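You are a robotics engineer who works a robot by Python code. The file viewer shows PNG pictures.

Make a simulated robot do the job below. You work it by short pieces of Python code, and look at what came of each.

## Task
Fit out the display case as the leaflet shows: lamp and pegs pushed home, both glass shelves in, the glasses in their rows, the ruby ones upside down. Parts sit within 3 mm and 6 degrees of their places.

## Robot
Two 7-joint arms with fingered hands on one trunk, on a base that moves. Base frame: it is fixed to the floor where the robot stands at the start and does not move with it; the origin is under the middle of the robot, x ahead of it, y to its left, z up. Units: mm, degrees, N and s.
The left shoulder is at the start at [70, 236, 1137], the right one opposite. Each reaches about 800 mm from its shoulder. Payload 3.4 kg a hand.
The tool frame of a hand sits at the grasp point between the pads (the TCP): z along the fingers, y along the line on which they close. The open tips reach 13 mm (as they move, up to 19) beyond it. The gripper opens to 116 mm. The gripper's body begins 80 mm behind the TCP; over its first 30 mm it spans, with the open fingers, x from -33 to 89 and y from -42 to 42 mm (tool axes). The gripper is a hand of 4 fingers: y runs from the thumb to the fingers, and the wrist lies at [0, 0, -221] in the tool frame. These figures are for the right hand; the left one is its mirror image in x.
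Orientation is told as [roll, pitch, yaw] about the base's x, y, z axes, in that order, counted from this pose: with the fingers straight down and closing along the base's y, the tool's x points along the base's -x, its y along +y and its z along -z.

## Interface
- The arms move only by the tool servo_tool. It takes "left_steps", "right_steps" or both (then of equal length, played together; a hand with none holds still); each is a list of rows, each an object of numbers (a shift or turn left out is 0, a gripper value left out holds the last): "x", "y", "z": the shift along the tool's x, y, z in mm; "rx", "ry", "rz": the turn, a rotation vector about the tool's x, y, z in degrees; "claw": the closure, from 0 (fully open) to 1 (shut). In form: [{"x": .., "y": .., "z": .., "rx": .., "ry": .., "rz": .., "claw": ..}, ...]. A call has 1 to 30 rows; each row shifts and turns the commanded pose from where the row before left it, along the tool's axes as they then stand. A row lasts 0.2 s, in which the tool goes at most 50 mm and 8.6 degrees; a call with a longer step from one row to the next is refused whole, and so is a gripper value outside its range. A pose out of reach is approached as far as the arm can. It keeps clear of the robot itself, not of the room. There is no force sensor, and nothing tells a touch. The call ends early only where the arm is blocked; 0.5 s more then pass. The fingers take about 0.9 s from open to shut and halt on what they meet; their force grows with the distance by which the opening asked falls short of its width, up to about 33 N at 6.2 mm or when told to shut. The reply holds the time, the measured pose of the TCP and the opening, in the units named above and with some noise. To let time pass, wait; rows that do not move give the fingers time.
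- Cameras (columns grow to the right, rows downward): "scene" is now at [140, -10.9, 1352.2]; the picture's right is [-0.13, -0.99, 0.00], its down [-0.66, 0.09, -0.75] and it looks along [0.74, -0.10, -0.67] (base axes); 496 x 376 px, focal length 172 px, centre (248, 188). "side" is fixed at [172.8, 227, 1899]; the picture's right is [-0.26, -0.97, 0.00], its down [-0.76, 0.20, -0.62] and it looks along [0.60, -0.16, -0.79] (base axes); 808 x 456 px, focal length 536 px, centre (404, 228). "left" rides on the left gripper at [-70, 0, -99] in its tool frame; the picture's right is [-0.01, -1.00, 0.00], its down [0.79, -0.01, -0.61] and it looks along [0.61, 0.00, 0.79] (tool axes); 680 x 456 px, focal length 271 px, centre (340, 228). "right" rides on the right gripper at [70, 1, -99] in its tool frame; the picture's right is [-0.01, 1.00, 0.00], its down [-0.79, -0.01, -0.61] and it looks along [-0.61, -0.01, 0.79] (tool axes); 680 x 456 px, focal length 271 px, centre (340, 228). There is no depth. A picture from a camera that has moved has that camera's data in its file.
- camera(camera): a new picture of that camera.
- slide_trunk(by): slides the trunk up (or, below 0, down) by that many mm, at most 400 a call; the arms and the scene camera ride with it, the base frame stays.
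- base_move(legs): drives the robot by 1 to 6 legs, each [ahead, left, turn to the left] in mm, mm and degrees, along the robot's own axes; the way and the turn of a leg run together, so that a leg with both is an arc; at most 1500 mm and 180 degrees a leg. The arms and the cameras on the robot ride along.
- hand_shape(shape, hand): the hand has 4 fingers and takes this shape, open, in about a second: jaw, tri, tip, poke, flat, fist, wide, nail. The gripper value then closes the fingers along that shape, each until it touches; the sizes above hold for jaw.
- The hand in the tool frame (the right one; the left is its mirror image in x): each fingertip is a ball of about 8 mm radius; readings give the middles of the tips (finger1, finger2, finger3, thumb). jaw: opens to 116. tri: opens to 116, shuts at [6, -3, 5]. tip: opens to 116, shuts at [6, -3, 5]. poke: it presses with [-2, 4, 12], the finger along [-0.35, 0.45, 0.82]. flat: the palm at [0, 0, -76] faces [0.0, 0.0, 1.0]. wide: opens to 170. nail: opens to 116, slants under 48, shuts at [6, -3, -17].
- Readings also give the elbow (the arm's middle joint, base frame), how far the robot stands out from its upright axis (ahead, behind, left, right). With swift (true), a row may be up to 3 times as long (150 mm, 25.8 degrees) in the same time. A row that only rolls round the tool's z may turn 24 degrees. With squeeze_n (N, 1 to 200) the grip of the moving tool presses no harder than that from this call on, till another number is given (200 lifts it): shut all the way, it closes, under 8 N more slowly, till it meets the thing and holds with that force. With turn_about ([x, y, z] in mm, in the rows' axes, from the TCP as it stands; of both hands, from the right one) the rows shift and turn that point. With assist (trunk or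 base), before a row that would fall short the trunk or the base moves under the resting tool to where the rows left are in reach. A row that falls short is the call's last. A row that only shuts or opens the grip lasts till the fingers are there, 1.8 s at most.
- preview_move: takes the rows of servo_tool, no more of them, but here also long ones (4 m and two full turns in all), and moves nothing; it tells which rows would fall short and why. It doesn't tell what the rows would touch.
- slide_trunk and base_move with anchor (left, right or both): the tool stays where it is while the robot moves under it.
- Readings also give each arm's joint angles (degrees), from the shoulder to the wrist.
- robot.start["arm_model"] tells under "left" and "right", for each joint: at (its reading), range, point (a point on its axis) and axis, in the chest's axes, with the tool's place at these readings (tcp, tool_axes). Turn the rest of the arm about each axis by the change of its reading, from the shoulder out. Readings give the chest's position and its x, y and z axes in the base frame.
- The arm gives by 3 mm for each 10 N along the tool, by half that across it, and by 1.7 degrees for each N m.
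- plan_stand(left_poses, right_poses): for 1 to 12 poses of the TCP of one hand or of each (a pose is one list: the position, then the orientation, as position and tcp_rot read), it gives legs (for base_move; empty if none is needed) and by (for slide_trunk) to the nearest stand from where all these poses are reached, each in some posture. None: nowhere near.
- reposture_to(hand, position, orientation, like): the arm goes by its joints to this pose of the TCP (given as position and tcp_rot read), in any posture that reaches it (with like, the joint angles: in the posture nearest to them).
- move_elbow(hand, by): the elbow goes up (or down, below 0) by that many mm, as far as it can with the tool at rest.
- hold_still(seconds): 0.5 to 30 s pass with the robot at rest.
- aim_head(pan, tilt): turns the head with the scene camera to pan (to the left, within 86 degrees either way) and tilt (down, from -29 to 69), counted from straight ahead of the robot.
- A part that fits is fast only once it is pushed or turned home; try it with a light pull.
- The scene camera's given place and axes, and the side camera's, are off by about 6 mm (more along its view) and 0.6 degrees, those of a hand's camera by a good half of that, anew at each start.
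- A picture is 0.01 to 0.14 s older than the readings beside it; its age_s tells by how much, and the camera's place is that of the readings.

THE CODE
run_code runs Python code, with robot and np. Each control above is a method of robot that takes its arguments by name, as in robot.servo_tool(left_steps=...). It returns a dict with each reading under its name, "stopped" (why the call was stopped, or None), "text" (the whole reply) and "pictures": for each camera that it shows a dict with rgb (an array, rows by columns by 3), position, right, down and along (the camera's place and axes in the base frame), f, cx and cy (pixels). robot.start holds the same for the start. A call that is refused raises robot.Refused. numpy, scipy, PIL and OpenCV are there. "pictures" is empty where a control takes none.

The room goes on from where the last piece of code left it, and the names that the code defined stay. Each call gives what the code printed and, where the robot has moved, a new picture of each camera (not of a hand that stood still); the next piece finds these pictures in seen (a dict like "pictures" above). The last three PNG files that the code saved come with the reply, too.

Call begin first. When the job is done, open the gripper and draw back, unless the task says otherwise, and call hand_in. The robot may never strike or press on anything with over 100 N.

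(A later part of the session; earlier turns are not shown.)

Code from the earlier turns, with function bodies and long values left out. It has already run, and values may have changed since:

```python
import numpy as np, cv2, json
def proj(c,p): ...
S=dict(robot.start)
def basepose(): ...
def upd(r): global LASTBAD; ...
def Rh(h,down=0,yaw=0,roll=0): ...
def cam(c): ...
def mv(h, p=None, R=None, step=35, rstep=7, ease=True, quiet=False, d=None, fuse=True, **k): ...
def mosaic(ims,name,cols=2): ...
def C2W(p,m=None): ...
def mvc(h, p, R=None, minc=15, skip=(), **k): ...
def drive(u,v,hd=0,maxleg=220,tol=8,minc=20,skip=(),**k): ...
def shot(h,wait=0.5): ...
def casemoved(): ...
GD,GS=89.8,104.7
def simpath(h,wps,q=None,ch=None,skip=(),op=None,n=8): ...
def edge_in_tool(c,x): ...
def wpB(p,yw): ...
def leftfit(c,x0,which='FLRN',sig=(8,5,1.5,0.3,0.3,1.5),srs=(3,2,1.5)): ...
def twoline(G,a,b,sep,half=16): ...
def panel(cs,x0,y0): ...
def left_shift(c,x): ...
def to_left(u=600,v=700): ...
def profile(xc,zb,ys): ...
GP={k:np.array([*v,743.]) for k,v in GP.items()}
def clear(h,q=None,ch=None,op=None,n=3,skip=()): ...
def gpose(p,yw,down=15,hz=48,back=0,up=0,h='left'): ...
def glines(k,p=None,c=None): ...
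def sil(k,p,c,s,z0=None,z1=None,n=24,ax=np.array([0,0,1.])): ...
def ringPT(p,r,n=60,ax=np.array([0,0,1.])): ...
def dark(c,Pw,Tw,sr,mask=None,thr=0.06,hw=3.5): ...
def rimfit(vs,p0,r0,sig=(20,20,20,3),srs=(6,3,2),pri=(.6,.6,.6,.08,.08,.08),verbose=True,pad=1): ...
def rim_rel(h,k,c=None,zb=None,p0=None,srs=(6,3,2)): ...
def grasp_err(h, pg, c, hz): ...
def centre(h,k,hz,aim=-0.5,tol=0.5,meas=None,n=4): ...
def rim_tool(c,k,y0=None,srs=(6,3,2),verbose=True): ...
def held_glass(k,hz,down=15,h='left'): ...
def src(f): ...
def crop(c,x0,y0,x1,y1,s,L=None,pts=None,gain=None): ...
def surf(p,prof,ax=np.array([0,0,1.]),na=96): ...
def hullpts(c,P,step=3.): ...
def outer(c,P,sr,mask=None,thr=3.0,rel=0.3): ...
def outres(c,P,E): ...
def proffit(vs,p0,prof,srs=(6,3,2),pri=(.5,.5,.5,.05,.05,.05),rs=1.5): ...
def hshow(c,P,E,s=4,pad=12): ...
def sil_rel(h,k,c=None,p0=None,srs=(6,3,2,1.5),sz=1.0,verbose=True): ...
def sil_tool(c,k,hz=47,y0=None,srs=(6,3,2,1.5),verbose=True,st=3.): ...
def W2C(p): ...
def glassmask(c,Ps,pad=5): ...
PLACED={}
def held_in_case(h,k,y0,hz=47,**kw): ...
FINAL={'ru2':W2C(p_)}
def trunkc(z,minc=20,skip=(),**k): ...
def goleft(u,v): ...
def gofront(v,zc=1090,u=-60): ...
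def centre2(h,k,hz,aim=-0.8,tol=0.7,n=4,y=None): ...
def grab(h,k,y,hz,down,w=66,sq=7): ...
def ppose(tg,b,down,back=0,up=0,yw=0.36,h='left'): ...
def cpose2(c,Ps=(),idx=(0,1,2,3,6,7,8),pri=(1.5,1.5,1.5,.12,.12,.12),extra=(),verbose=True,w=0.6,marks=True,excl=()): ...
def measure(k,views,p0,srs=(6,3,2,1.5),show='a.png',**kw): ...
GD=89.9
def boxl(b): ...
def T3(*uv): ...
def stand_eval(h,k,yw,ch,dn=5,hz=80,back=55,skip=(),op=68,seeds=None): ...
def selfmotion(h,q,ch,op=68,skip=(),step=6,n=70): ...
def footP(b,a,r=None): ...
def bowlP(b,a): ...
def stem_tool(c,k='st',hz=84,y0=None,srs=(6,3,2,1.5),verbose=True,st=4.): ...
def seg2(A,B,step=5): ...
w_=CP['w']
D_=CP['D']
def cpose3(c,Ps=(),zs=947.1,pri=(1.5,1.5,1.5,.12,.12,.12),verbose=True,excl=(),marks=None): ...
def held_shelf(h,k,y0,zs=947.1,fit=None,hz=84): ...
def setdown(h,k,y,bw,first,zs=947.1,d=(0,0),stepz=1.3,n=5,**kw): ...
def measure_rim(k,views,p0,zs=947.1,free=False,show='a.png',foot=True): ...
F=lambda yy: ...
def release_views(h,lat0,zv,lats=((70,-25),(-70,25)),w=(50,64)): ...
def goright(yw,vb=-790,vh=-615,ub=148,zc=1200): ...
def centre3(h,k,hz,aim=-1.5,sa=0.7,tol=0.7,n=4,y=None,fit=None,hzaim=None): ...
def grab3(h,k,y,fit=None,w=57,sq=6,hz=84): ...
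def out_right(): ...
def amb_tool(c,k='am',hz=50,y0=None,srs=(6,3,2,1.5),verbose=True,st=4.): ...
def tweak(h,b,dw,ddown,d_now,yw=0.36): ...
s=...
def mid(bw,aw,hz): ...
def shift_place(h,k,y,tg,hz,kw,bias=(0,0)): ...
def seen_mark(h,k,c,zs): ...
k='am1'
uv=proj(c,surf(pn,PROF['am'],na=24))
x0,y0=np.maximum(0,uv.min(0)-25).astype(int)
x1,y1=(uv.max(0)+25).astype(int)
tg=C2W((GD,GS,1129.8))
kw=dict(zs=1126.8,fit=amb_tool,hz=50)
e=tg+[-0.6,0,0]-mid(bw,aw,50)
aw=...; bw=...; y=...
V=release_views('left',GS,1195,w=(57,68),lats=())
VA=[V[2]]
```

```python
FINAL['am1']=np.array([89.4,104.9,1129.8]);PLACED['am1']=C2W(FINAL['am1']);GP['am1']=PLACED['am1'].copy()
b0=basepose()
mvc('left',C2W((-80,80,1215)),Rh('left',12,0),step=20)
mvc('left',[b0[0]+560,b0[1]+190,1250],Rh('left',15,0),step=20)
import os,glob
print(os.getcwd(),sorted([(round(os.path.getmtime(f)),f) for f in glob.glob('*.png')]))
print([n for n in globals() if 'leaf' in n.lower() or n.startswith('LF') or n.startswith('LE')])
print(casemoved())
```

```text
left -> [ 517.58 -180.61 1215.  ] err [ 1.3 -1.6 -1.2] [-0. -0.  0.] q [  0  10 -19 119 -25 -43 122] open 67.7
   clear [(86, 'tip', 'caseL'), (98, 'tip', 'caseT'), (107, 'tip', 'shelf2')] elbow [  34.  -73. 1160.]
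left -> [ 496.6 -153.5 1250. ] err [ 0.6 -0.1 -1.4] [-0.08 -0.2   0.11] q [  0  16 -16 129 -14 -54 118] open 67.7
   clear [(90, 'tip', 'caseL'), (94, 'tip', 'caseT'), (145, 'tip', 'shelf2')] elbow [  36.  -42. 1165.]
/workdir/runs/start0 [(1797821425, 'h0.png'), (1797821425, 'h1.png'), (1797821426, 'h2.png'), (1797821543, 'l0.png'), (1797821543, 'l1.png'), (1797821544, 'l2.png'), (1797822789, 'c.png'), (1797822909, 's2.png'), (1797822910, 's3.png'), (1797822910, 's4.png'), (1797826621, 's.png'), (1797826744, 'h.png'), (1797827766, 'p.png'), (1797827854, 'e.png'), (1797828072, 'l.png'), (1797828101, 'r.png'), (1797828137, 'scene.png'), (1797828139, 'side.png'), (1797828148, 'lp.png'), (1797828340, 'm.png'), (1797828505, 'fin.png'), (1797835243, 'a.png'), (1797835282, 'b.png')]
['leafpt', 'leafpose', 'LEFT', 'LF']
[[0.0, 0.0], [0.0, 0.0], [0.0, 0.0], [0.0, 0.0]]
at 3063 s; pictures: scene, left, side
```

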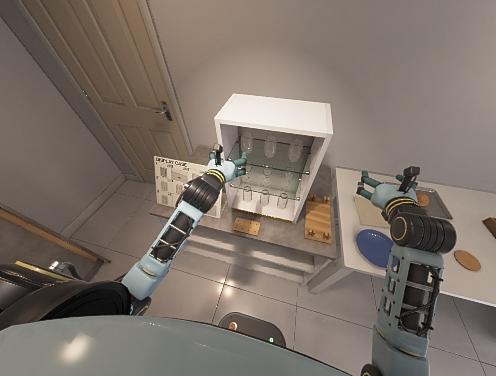

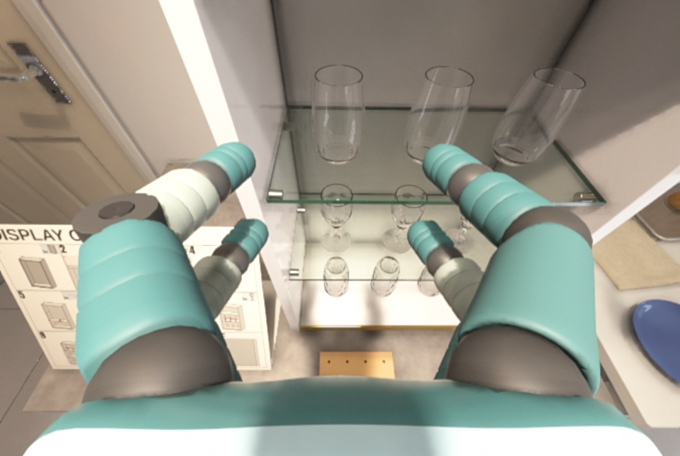

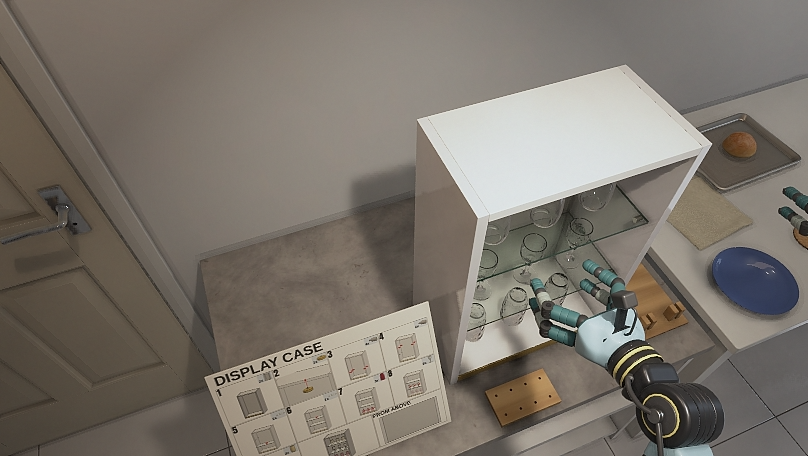

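View /workdir/runs/start0/l0.png

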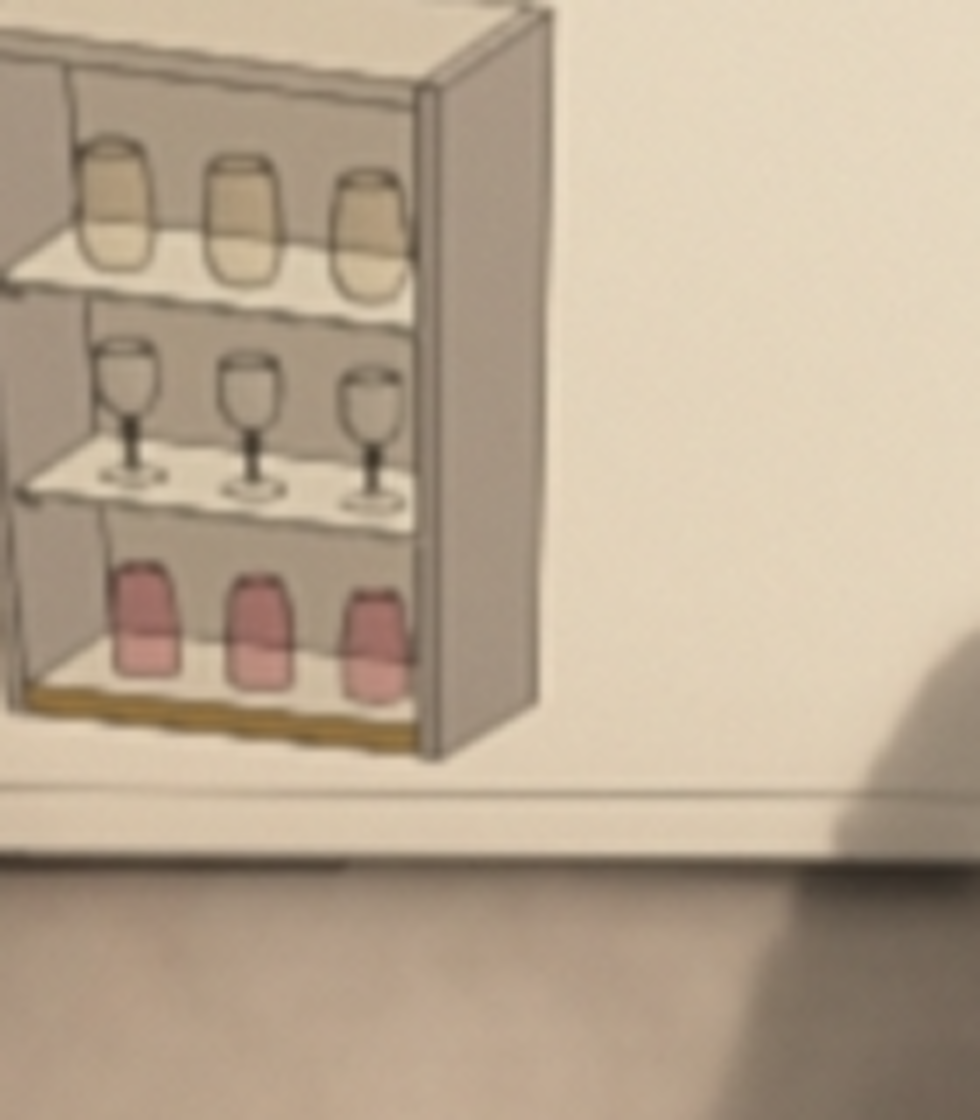

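View /workdir/runs/start0/l1.png

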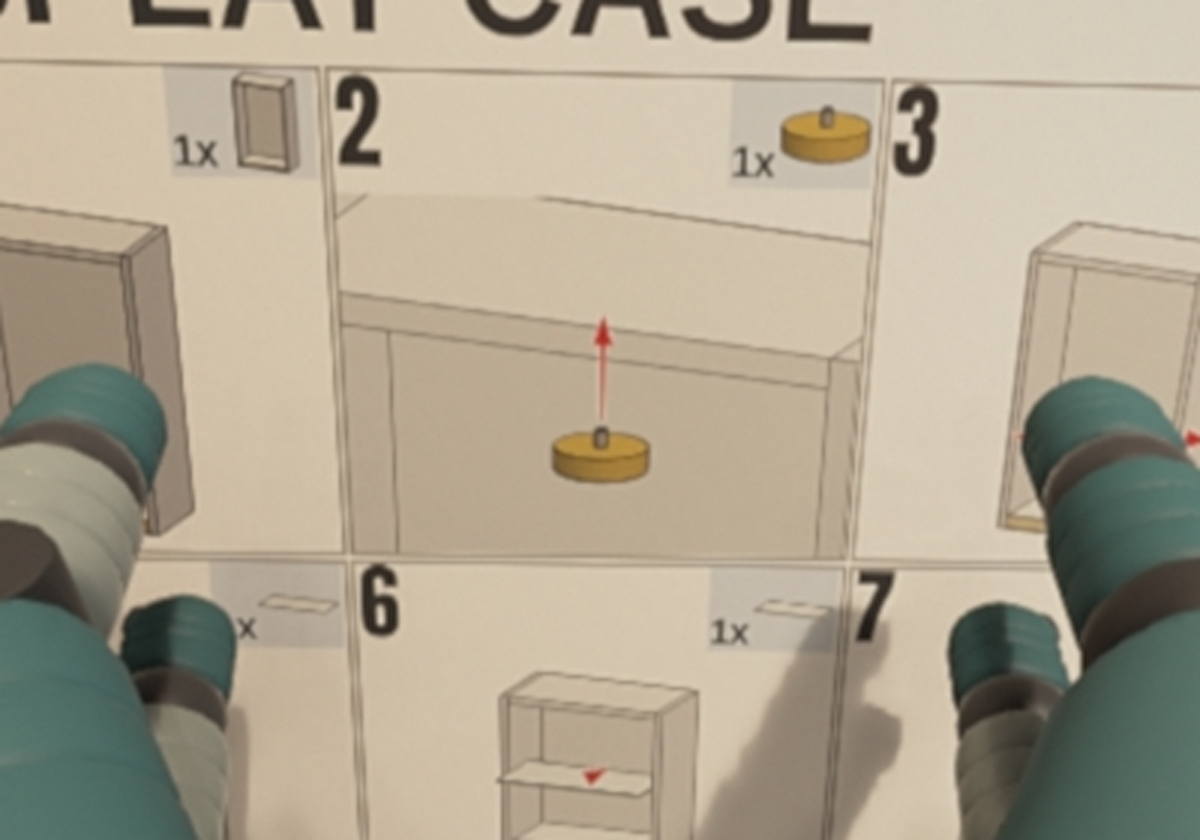

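View /workdir/runs/start0/l2.png

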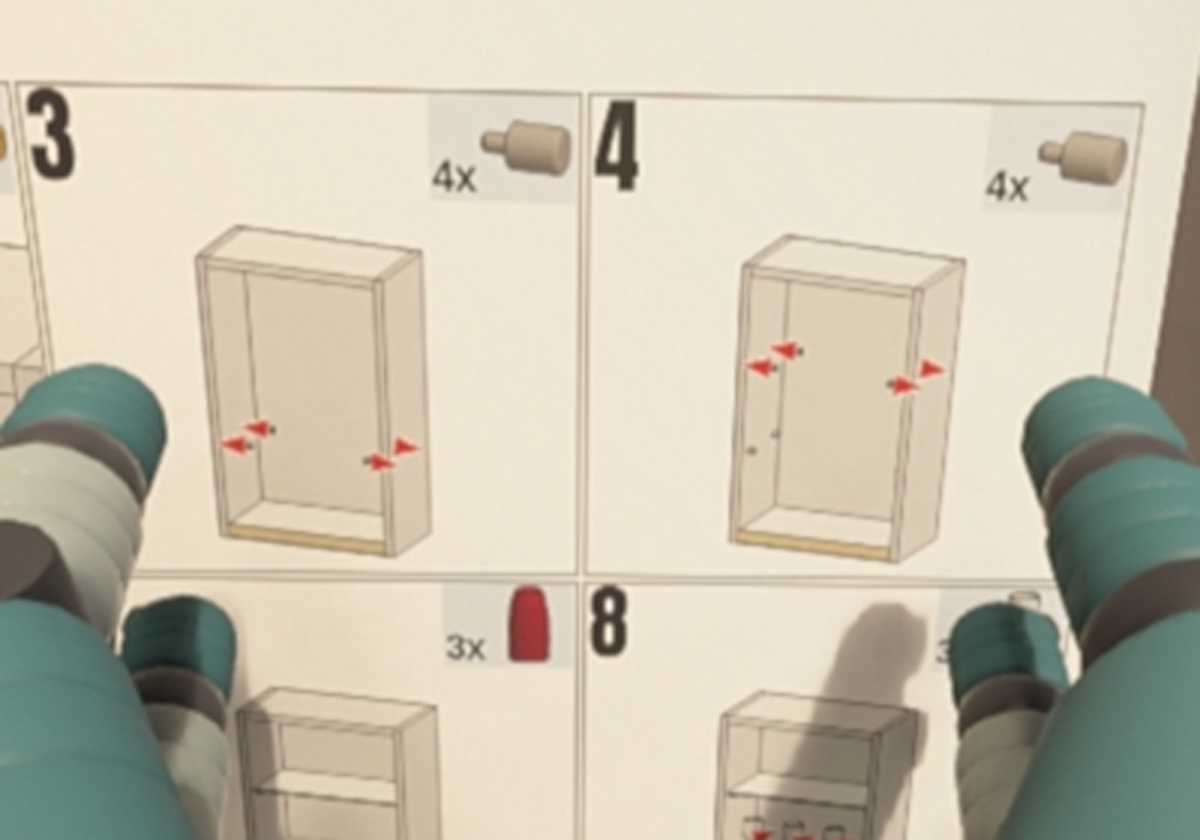

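```python
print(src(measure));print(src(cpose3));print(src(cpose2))
print(basepose())
```

```text
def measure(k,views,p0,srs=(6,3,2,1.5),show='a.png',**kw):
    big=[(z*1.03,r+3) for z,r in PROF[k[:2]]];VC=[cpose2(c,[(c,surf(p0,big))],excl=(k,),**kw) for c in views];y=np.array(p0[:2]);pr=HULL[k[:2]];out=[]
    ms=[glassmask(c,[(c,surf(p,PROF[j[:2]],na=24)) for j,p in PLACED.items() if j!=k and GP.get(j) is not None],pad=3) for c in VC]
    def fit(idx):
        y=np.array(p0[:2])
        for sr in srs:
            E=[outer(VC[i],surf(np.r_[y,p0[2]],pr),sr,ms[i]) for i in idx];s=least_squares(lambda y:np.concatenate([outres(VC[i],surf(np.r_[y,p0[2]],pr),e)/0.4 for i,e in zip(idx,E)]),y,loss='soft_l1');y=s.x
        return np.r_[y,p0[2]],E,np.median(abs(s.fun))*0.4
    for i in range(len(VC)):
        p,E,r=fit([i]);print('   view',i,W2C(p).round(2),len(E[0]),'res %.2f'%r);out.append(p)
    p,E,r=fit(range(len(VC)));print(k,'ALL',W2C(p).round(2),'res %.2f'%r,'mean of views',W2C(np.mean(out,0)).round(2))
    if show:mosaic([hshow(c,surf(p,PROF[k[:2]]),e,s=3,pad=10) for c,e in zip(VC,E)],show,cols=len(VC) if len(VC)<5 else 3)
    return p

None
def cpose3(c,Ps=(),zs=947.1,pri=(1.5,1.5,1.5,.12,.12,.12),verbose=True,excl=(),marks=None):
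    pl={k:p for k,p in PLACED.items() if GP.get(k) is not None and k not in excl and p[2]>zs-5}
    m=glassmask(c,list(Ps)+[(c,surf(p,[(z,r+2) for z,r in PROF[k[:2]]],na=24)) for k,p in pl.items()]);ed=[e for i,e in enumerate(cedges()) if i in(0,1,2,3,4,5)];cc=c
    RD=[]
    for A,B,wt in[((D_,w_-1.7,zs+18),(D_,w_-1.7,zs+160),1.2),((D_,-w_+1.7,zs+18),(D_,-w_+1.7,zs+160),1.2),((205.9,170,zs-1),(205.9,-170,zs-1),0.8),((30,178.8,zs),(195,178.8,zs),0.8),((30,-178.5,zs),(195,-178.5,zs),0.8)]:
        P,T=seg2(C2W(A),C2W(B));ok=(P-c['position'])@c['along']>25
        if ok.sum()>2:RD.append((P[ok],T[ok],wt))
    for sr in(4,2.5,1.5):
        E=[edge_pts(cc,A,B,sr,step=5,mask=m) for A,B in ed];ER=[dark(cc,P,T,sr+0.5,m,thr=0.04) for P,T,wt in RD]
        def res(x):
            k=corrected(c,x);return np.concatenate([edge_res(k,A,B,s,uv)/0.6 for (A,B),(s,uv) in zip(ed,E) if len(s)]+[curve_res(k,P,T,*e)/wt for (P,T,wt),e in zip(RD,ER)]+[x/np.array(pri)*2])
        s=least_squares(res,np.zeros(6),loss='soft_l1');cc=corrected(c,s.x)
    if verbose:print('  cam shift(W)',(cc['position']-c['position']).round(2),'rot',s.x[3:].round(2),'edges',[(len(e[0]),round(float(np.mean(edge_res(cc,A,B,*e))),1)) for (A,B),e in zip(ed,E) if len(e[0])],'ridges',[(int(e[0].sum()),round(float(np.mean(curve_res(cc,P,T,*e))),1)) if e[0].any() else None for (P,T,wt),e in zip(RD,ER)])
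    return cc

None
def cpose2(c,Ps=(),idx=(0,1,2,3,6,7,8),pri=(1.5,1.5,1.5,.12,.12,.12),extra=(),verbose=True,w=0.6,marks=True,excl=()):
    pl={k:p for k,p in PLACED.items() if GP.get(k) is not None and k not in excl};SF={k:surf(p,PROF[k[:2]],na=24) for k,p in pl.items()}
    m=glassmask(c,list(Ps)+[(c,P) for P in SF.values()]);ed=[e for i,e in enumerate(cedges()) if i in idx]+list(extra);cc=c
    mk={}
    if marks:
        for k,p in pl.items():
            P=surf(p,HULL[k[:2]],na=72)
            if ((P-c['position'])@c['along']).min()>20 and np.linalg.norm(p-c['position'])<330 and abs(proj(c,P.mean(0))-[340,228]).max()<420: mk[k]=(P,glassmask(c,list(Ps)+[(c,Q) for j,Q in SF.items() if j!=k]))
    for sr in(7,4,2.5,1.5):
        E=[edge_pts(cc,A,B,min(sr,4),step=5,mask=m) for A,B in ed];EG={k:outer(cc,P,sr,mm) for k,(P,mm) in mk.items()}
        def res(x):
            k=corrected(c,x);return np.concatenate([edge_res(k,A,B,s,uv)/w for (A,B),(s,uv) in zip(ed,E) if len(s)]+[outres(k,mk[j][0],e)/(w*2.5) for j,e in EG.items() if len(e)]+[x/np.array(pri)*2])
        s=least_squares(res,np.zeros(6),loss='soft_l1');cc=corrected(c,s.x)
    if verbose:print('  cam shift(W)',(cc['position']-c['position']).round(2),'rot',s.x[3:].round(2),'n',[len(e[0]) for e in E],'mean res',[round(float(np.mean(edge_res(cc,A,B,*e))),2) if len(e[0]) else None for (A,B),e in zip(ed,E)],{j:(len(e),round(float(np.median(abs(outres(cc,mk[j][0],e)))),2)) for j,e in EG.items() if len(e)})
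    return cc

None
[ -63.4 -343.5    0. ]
at 3063 s; pictures: none, as the robot has not moved
```

```python
drive(-63,-490,0)
def sweep(z,dn_,pts,dep=-48):
    out=[]
    for lat,yw_ in pts:
        mvc('left',C2W((dep,lat,z)),Rh('left',dn_,yw_),step=20,minc=14,quiet=True);out.append(shot('left'))
    return out
for lat,yw_ in((-100,0),(-40,-12),(20,-20)):
    simpath('left',[(C2W((-48,lat,1195)),Rh('left',5,yw_))])
VT=sweep(1195,5,((-40,-12),(20,-20),(-40,0),(-95,0)))
pr,pf=measure_rim('am2',VT,PLACED['am2'],zs=1126.8,show='a.png')
pr,pf=measure_rim('am3',VT,PLACED['am3'],zs=1126.8,show=None)
```

```text
base [ -64.9 -487.5    0.1] legs 1 t 3065.3 clear (98, 'tip', 'caseL', 'left')
[ 551. -360. 1195.] e 0.0 q [  2.  -0. -19. 104. -43. -28. 131.] elbow [  46. -264. 1159.] (48, 'tip', 'caseR')
[ 550. -300. 1195.] e 0.0 q [  3.  23. -16. 107.  -7. -19. 119.] elbow [  49. -154. 1178.] (60, 'tip', 'shelf2')
[ 550. -240. 1195.] e 0.0 q [  5.  45. -20. 102.  18.  -6. 116.] elbow [  54.  -67. 1234.] (56, 'tip', 'shelf2')
  cam shift(W) [ 0.87  0.01 -0.37] rot [ 0.03 -0.05 -0.06] edges [(10, -0.1), (18, -0.1), (6, 0.2), (20, 0.1)] ridges [(8, 0.1), (7, -0.1), (20, 0.1), (19, -0.1), (3, 0.2)]
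  cam shift(W) [0.59 0.07 0.16] rot [ 0.06 -0.18 -0.1 ] edges [(9, -0.0), (22, -0.2), (9, 0.1), (25, 0.2)] ridges [(12, -0.2), (6, 0.1), (12, 0.2), (15, -0.1), None]
  cam shift(W) [ 0.03  0.32 -0.02] rot [ 0.02 -0.04 -0.04] edges [(15, 0.0), (18, -0.1), (16, 0.0), (18, 0.1)] ridges [(7, -0.1), (9, -0.1), (19, 0.1), (19, -0.1), None]
  cam shift(W) [ 0.33  1.2  -0.99] rot [ 0.01 -0.02  0.05] edges [(16, -0.1), (41, 0.1), (8, 0.1), (14, -0.1)] ridges [(6, -0.2), (20, -0.0), (18, 0.1), (13, -0.1), (23, 0.1)]
   view 0 [  89.05 -104.73] 18 res 0.12
   view 1 [  88.75 -103.57] 10 res 0.03
   view 2 [  90.19 -104.67] 17 res 0.16
   view 3 [  88.5  -104.87] 26 res 0.09
am2 rim fixed [  89.29 -104.58 1220.84] res 0.26
am2 rim free [  90.78 -105.   1220.46] H 90.66 r 21.98 res 0.14
  cam shift(W) [ 0.87  0.01 -0.39] rot [ 0.03 -0.05 -0.05] edges [(10, -0.1), (18, -0.1), (6, 0.2), (20, 0.1)] ridges [(8, 0.1), (8, -0.2), (19, 0.1), (19, -0.1), (5, 0.2)]
  cam shift(W) [0.59 0.07 0.16] rot [ 0.06 -0.18 -0.1 ] edges [(9, -0.0), (22, -0.2), (9, 0.1), (25, 0.2)] ridges [(12, -0.2), (7, 0.0), (12, 0.2), (15, -0.1), None]
  cam shift(W) [ 0.03  0.32 -0.02] rot [ 0.02 -0.04 -0.04] edges [(15, 0.0), (18, -0.1), (16, 0.0), (18, 0.1)] ridges [(7, -0.1), (10, -0.1), (19, 0.1), (19, -0.1), None]
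  cam shift(W) [ 0.33  1.2  -0.99] rot [ 0.01 -0.02  0.05] edges [(16, -0.1), (41, 0.1), (8, 0.1), (14, -0.1)] ridges [(6, -0.2), (20, -0.0), (17, 0.1), (13, -0.1), (23, 0.1)]
   view 0 [88.66  0.13] 34 res 0.17
   view 1 [88.23  0.44] 32 res 0.20
   view 2 [89.58  0.35] 32 res 0.11
   view 3 [88.57 -0.3 ] 34 res 0.11
am3 rim fixed [  89.      0.15 1220.83] res 0.21
am3 rim free [  89.64    0.24 1220.66] H 90.86 r 21.73 res 0.15
at 3075 s; pictures: scene, right, left, side, a.png
```

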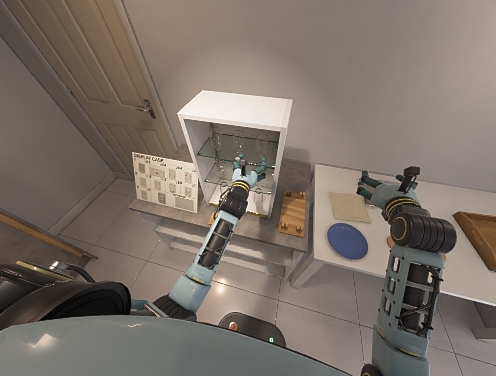

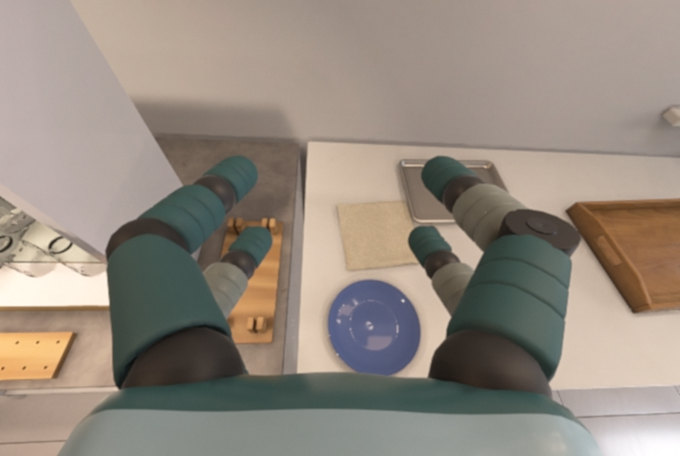

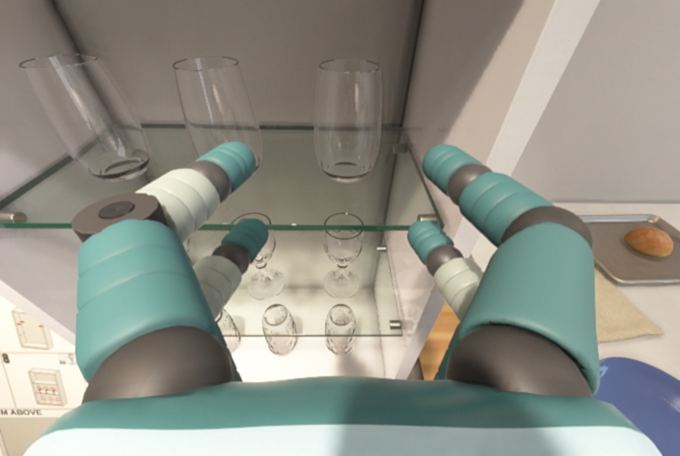

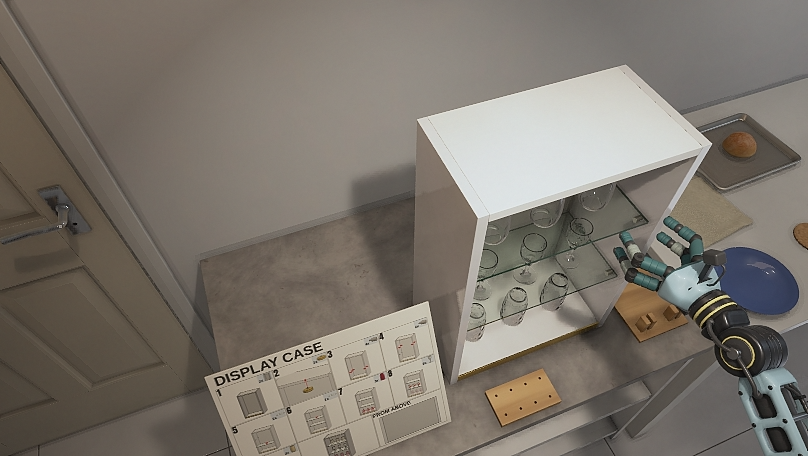

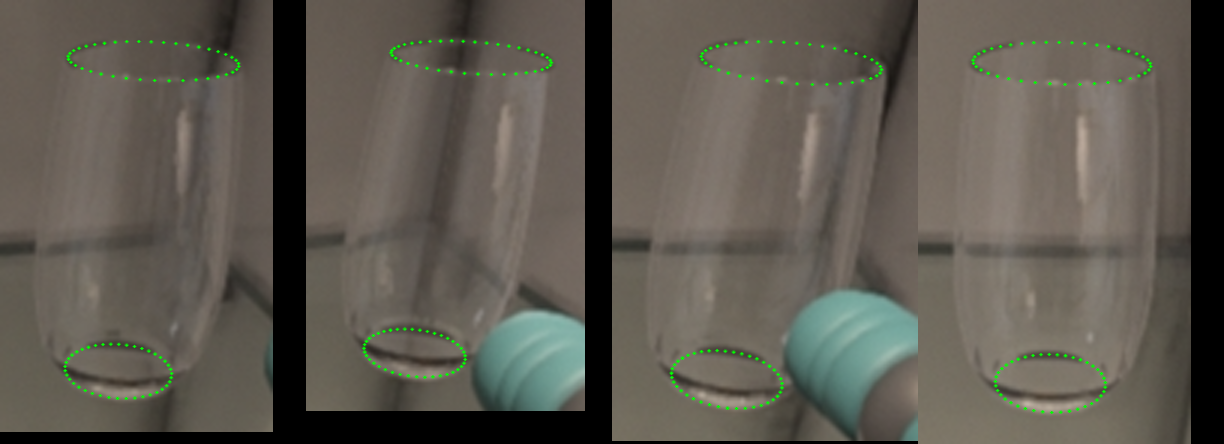

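```python
mvc('left',C2W((-70,-40,1195)),Rh('left',6,0),step=20,quiet=True)
trunkc(1255)
VM=sweep(1022,5,((-95,0),(-30,0),(30,-8),(90,-10)),dep=-52)
mvc('left',C2W((-70,-30,1022)),Rh('left',6,0),step=20,quiet=True)
import io,contextlib
def quiet_(f,*a,**k):
    b=io.StringIO()
    with contextlib.redirect_stdout(b): r=f(*a,**k)
    print('\n'.join(l for l in b.getvalue().splitlines() if 'cam shift' not in l));return r
for kk,idx in(('st1',(0,1)),('st2',(0,1,2,3)),('st3',(2,3))):
    quiet_(measure_rim,kk,[VM[i] for i in idx],PLACED[kk],zs=947.1,show='a.png' if kk=='st2' else None)
```

```text
chest [ -58.21 -487.95 1256.7 ]
   view 0 [  88.93 -104.86] 24 res 0.26
   view 1 [  85.57 -103.54] 15 res 0.30
st1 rim fixed [  88.59 -104.61 1061.09] res 0.26
st1 rim free [  88.72 -105.02 1061.1 ] H 111.00 r 22.09 res 0.19
  foot [  92.72 -104.2   949.36] r 25.37 [35, 24] res 0.48
   view 0 [87.92  0.09] 28 res 0.21
   view 1 [85.4   0.52] 27 res 0.13
   view 2 [87.88  1.38] 28 res 0.15
   view 3 [88.37  1.48] 24 res 0.29
st2 rim fixed [  89.02    0.93 1060.9 ] res 0.35
st2 rim free [  89.56    0.97 1060.72] H 110.62 r 21.59 res 0.34
  foot [ 90.58   0.51 949.77] r 25.08 [13, 34, 32, 27] res 0.53
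   view 0 [ 89.7  104.94] 20 res 0.26
   view 1 [ 88.33 106.1 ] 26 res 0.11
st3 rim fixed [  88.57  105.94 1061.09] res 0.18
st3 rim free [  90.52  106.08 1060.76] H 110.66 r 21.56 res 0.19
  foot [ 92.02 105.89 949.85] r 25.54 [14, 34] res 0.59
at 3091 s; pictures: scene, right, left, side, a.png
```

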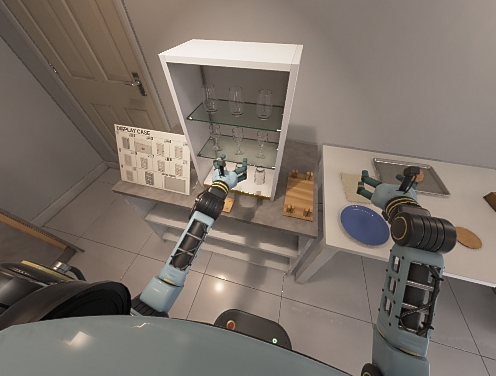

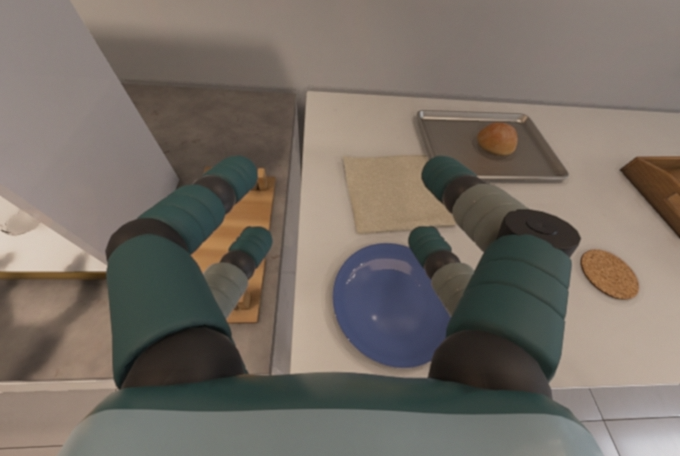

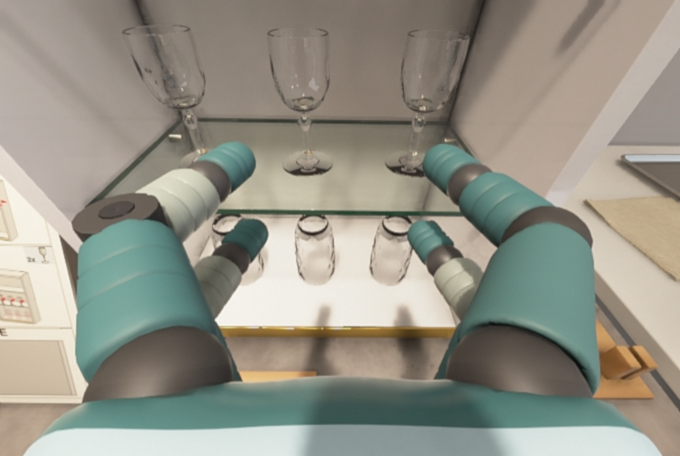

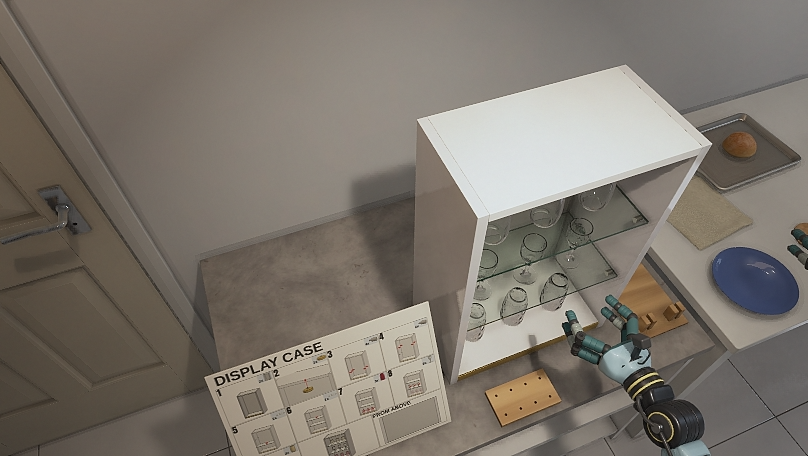

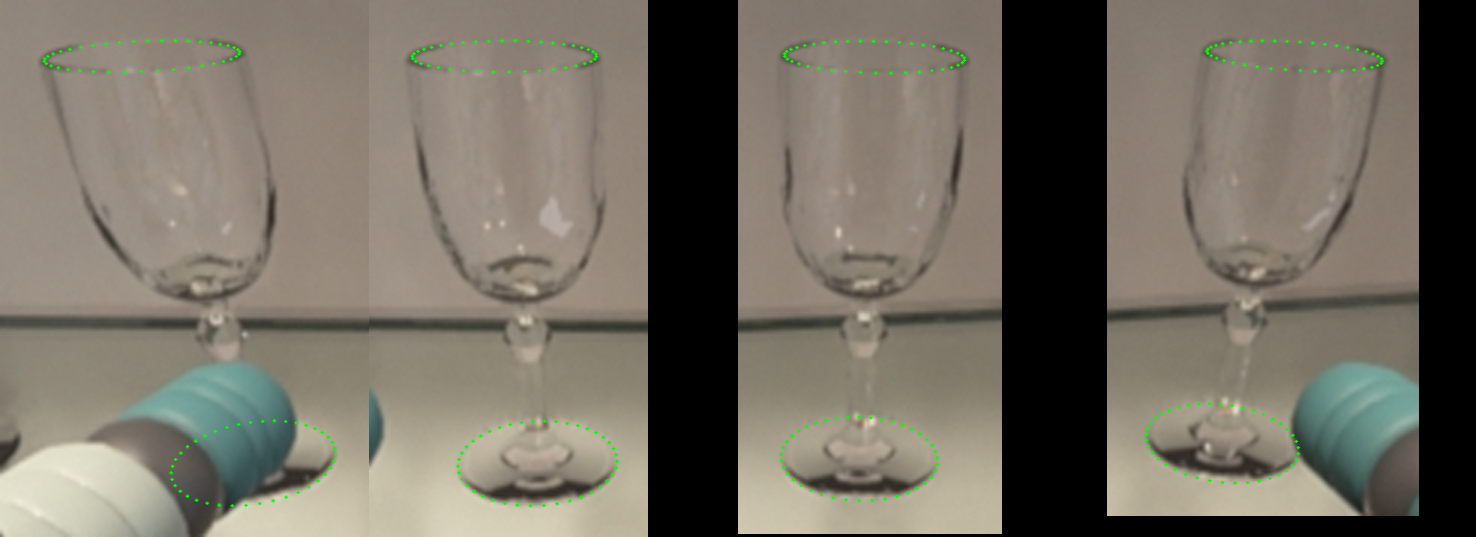

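```python
trunkc(1110)
VB=sweep(872,14,((-95,0),(-30,0),(30,-8),(90,-10)),dep=-45)
mvc('left',C2W((-80,-30,880)),Rh('left',12,0),step=20,quiet=True)
for kk,idx in(('ru3',(0,1)),('ru2',(0,1,2,3)),('ru1',(2,3))):
    quiet_(measure,kk,[VB[i] for i in idx],PLACED[kk],show='a.png' if kk=='ru2' else None)
upd(robot.aim_head(pan=20,tilt=10))
s=cam('scene')
uv=proj(s,np.array([C2W((0,200,1335)),C2W((0,-200,1335)),C2W((0,200,742)),C2W((0,-200,742))]));print(uv)
x0,y0=np.maximum(0,uv.min(0)-10).astype(int);x1,y1=(uv.max(0)+10).astype(int)
mosaic([crop(s,x0,y0,x1,y1,5,[])],'b.png',cols=1)
```

```text
chest [ -58.95 -487.36 1111.3 ]
Traceback (most recent call last):
  File "code418", line 5, in <module>
    quiet_(measure,kk,[VB[i] for i in idx],PLACED[kk],show='a.png' if kk=='ru2' else None)
    ~~~~~~^^^^^^^^^^^^^^^^^^^^^^^^^^^^^^^^^^^^^^^^^^^^^^^^^^^^^^^^^^^^^^^^^^^^^^^^^^^^^^^^
  File "code417", line 8, in quiet_
    with contextlib.redirect_stdout(b): r=f(*a,**k)
                                          ~^^^^^^^^
  File "code321", line 7, in measure
    big=[(z*1.03,r+3) for z,r in PROF[k[:2]]];VC=[cpose2(c,[(c,surf(p0,big))],excl=(k,),**kw) for c in views];y=np.array(p0[:2]);pr=HULL[k[:2]];out=[]
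                                                  ~~~~~~^^^^^^^^^^^^^^^^^^^^^^^^^^^^^^^^^^^^^
  File "code320", line 7, in cpose2
    P=surf(p,HULL[k[:2]],na=72)
             ~~~~^^^^^^^
KeyError: 'st'
at 3106 s; pictures: scene, right, left, side
```

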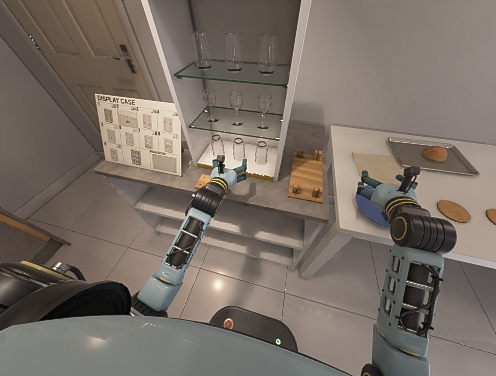

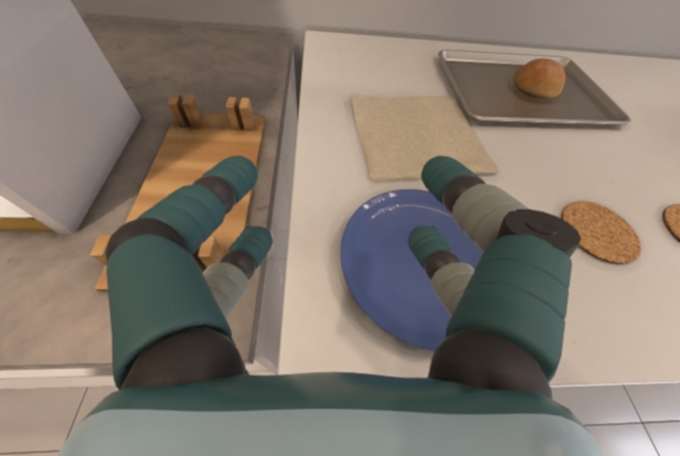

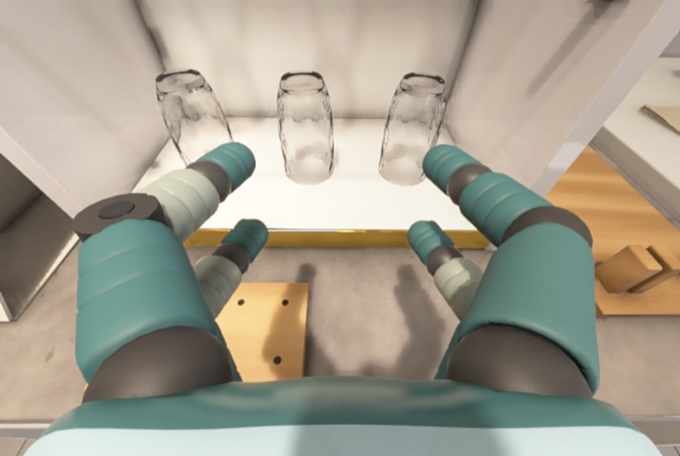

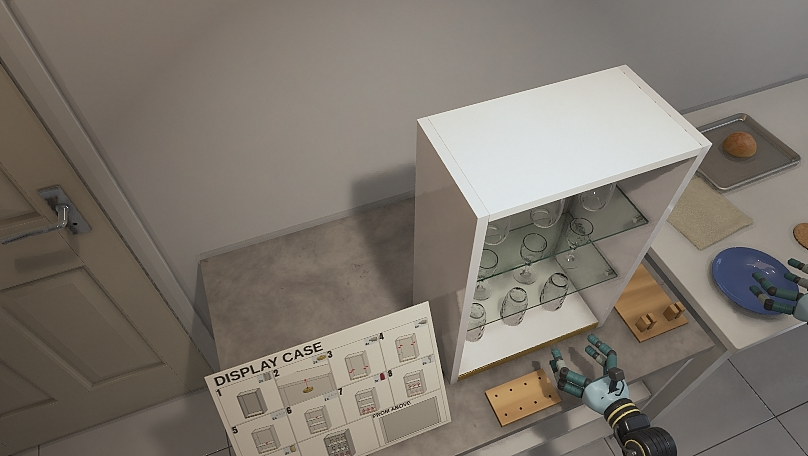

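```python
PL_all=dict(PLACED)
for kk in list(PLACED):
    if kk[:2]!='ru': PLACED.pop(kk)
try:
    for kk,idx in(('ru3',(0,1)),('ru2',(0,1,2,3)),('ru1',(2,3))):
        quiet_(measure,kk,[VB[i] for i in idx],PLACED[kk],show='a.png' if kk=='ru2' else None)
finally:
    PLACED.update(PL_all)
upd(robot.aim_head(pan=20,tilt=10))
s=cam('scene')
uv=proj(s,np.array([C2W((0,200,1335)),C2W((0,-200,1335)),C2W((0,200,742)),C2W((0,-200,742))]));print(uv)
x0,y0=np.maximum(0,uv.min(0)-10).astype(int);x1,y1=(uv.max(0)+10).astype(int)
mosaic([crop(s,x0,y0,x1,y1,5,[])],'b.png',cols=1)
```

```text
view 0 [  91.07 -105.94  770.5 ] 103 res 0.25
   view 1 [  90.68 -105.6   770.5 ] 84 res 0.25
ru3 ALL [  90.94 -105.82  770.5 ] res 0.29 mean of views [  90.87 -105.77  770.5 ]
   view 0 [ 90.71   0.44 770.5 ] 83 res 0.22
   view 1 [ 91.03   0.65 770.5 ] 100 res 0.28
   view 2 [ 90.99   0.39 770.5 ] 103 res 0.21
   view 3 [ 90.89   0.35 770.5 ] 85 res 0.25
ru2 ALL [ 90.81   0.48 770.5 ] res 0.25 mean of views [ 90.91   0.46 770.5 ]
   view 0 [ 89.32 105.62 770.5 ] 84 res 0.24
   view 1 [ 89.08 105.34 770.5 ] 103 res 0.24
ru1 ALL [ 89.09 105.45 770.5 ] res 0.26 mean of views [ 89.2  105.48 770.5 ]
[[193.65 170.02]
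 [313.25 173.4 ]
 [201.59 312.58]
 [301.82 347.73]]
at 3107 s; pictures: scene, side, a.png, b.png
```

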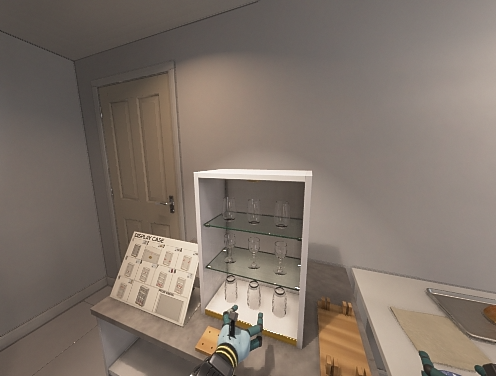

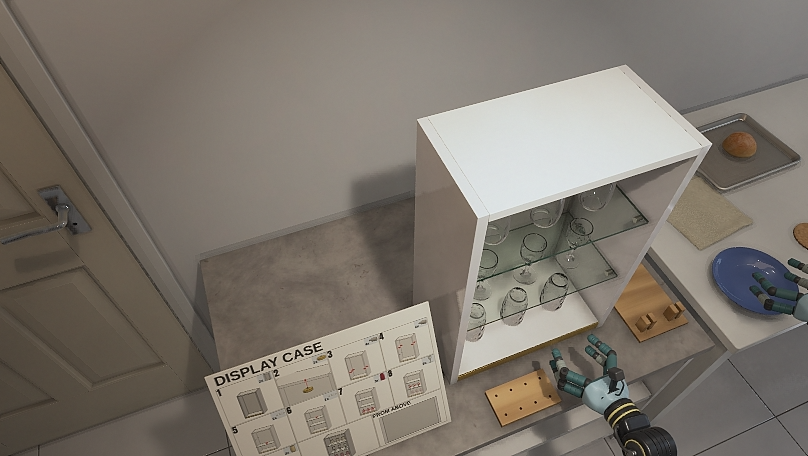

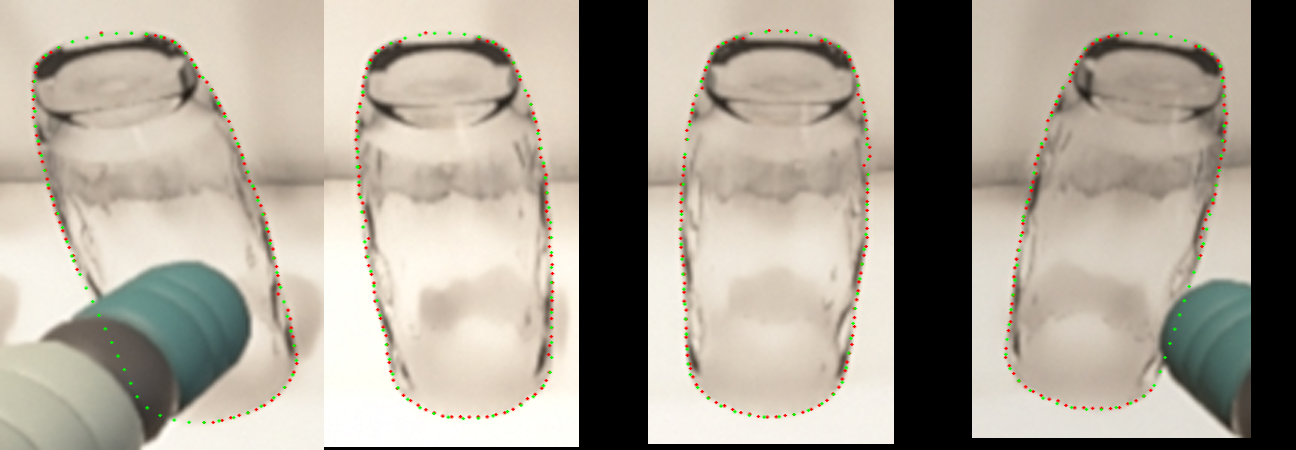

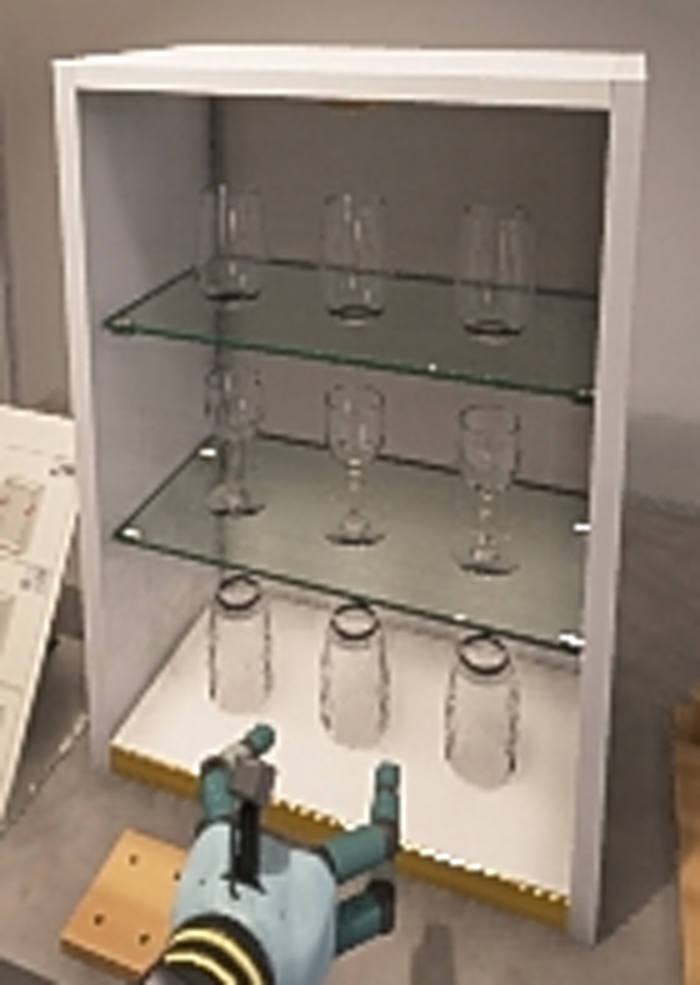

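View /workdir/runs/start0/fin.png

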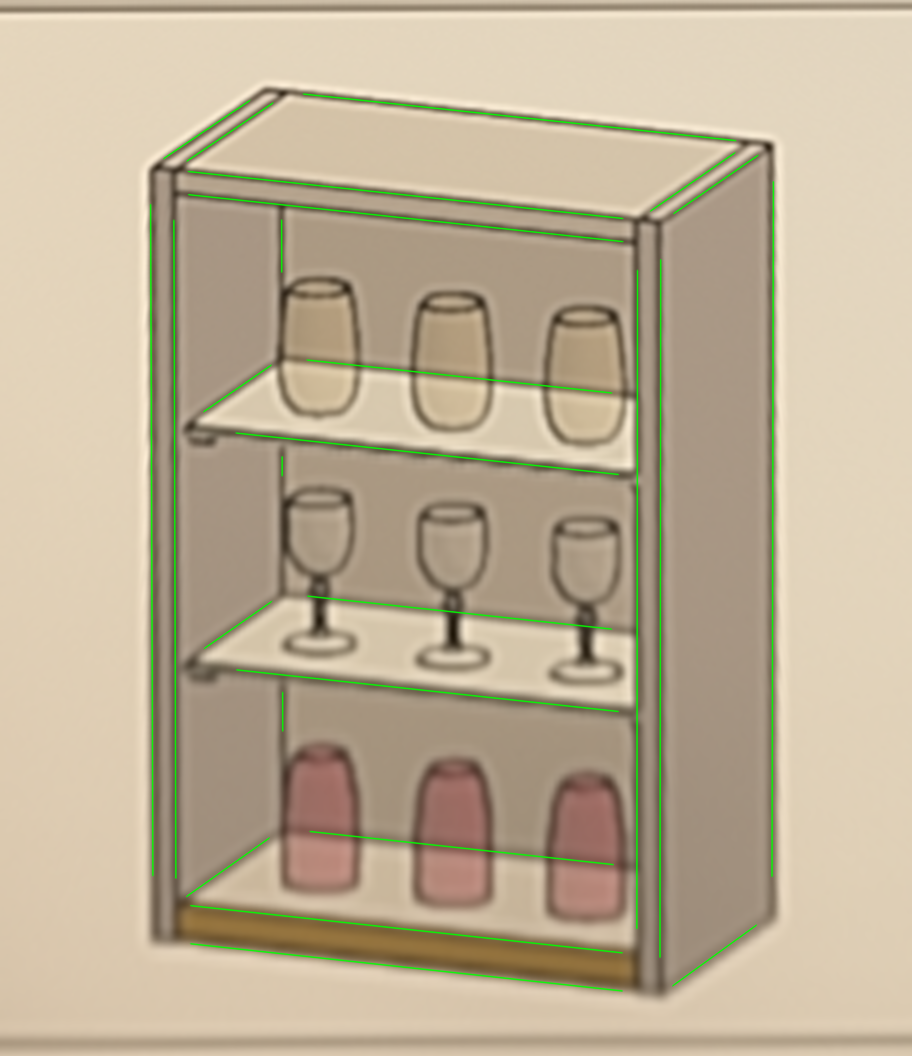

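```python
import types
print(D_,w_,GD,GS)
names=[n for n,v in globals().items() if isinstance(v,types.FunctionType)]
print(names)
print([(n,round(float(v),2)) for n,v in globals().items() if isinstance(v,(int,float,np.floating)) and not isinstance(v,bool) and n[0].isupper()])
```

```text
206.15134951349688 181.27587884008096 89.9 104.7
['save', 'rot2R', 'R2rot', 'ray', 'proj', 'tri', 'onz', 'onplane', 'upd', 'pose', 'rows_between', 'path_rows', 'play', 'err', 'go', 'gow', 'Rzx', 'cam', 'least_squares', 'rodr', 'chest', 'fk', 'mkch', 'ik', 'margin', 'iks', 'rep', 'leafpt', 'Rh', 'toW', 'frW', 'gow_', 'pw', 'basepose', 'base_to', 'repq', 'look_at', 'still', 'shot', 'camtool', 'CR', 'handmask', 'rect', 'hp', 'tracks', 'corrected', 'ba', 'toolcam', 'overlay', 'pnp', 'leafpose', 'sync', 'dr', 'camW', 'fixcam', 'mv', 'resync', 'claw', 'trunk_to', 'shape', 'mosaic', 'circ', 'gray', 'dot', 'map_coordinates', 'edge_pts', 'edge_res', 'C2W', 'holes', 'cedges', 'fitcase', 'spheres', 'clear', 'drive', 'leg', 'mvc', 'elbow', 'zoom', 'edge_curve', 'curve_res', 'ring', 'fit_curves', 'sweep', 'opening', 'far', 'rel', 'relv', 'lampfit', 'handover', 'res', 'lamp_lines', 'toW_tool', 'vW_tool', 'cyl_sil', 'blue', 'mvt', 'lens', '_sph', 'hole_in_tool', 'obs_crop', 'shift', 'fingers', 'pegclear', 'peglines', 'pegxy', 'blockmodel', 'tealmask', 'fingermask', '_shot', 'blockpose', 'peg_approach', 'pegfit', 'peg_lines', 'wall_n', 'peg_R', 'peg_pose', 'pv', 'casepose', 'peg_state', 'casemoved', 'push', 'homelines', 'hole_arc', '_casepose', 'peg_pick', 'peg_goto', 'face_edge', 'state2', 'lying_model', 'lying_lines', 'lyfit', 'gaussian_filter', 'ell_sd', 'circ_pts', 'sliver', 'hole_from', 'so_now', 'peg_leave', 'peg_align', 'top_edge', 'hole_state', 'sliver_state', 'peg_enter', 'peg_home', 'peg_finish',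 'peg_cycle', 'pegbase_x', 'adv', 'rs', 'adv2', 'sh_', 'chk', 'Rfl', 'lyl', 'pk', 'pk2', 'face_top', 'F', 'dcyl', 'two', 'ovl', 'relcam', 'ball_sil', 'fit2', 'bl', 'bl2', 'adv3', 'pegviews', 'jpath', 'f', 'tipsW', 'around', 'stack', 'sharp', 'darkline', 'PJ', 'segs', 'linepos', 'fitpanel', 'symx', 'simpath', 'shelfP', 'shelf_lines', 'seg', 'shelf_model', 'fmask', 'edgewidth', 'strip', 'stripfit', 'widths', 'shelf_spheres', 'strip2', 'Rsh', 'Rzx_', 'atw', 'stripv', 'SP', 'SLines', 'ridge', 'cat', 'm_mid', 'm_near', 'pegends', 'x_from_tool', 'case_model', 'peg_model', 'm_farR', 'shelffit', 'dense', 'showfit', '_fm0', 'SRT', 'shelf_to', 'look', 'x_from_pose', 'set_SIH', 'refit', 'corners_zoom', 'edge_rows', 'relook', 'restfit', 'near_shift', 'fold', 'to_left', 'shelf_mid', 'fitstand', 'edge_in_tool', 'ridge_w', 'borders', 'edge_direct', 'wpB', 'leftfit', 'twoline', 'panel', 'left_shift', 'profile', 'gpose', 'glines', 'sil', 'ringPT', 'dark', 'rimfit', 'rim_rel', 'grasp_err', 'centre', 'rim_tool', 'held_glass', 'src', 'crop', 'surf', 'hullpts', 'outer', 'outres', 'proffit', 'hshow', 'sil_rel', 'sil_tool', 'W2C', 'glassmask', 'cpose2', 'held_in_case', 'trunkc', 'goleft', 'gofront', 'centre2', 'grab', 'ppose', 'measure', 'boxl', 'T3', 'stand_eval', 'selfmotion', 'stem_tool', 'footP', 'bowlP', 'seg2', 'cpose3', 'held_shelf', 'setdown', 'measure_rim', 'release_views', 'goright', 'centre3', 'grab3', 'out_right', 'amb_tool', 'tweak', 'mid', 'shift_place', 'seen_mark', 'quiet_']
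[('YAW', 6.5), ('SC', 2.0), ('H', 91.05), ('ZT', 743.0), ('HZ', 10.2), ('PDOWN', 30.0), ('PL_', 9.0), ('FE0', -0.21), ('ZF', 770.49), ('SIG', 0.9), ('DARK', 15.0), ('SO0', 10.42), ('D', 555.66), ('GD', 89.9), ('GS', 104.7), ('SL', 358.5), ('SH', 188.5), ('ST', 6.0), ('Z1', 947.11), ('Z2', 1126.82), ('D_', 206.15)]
at 3107 s; pictures: none, as the robot has not moved
```

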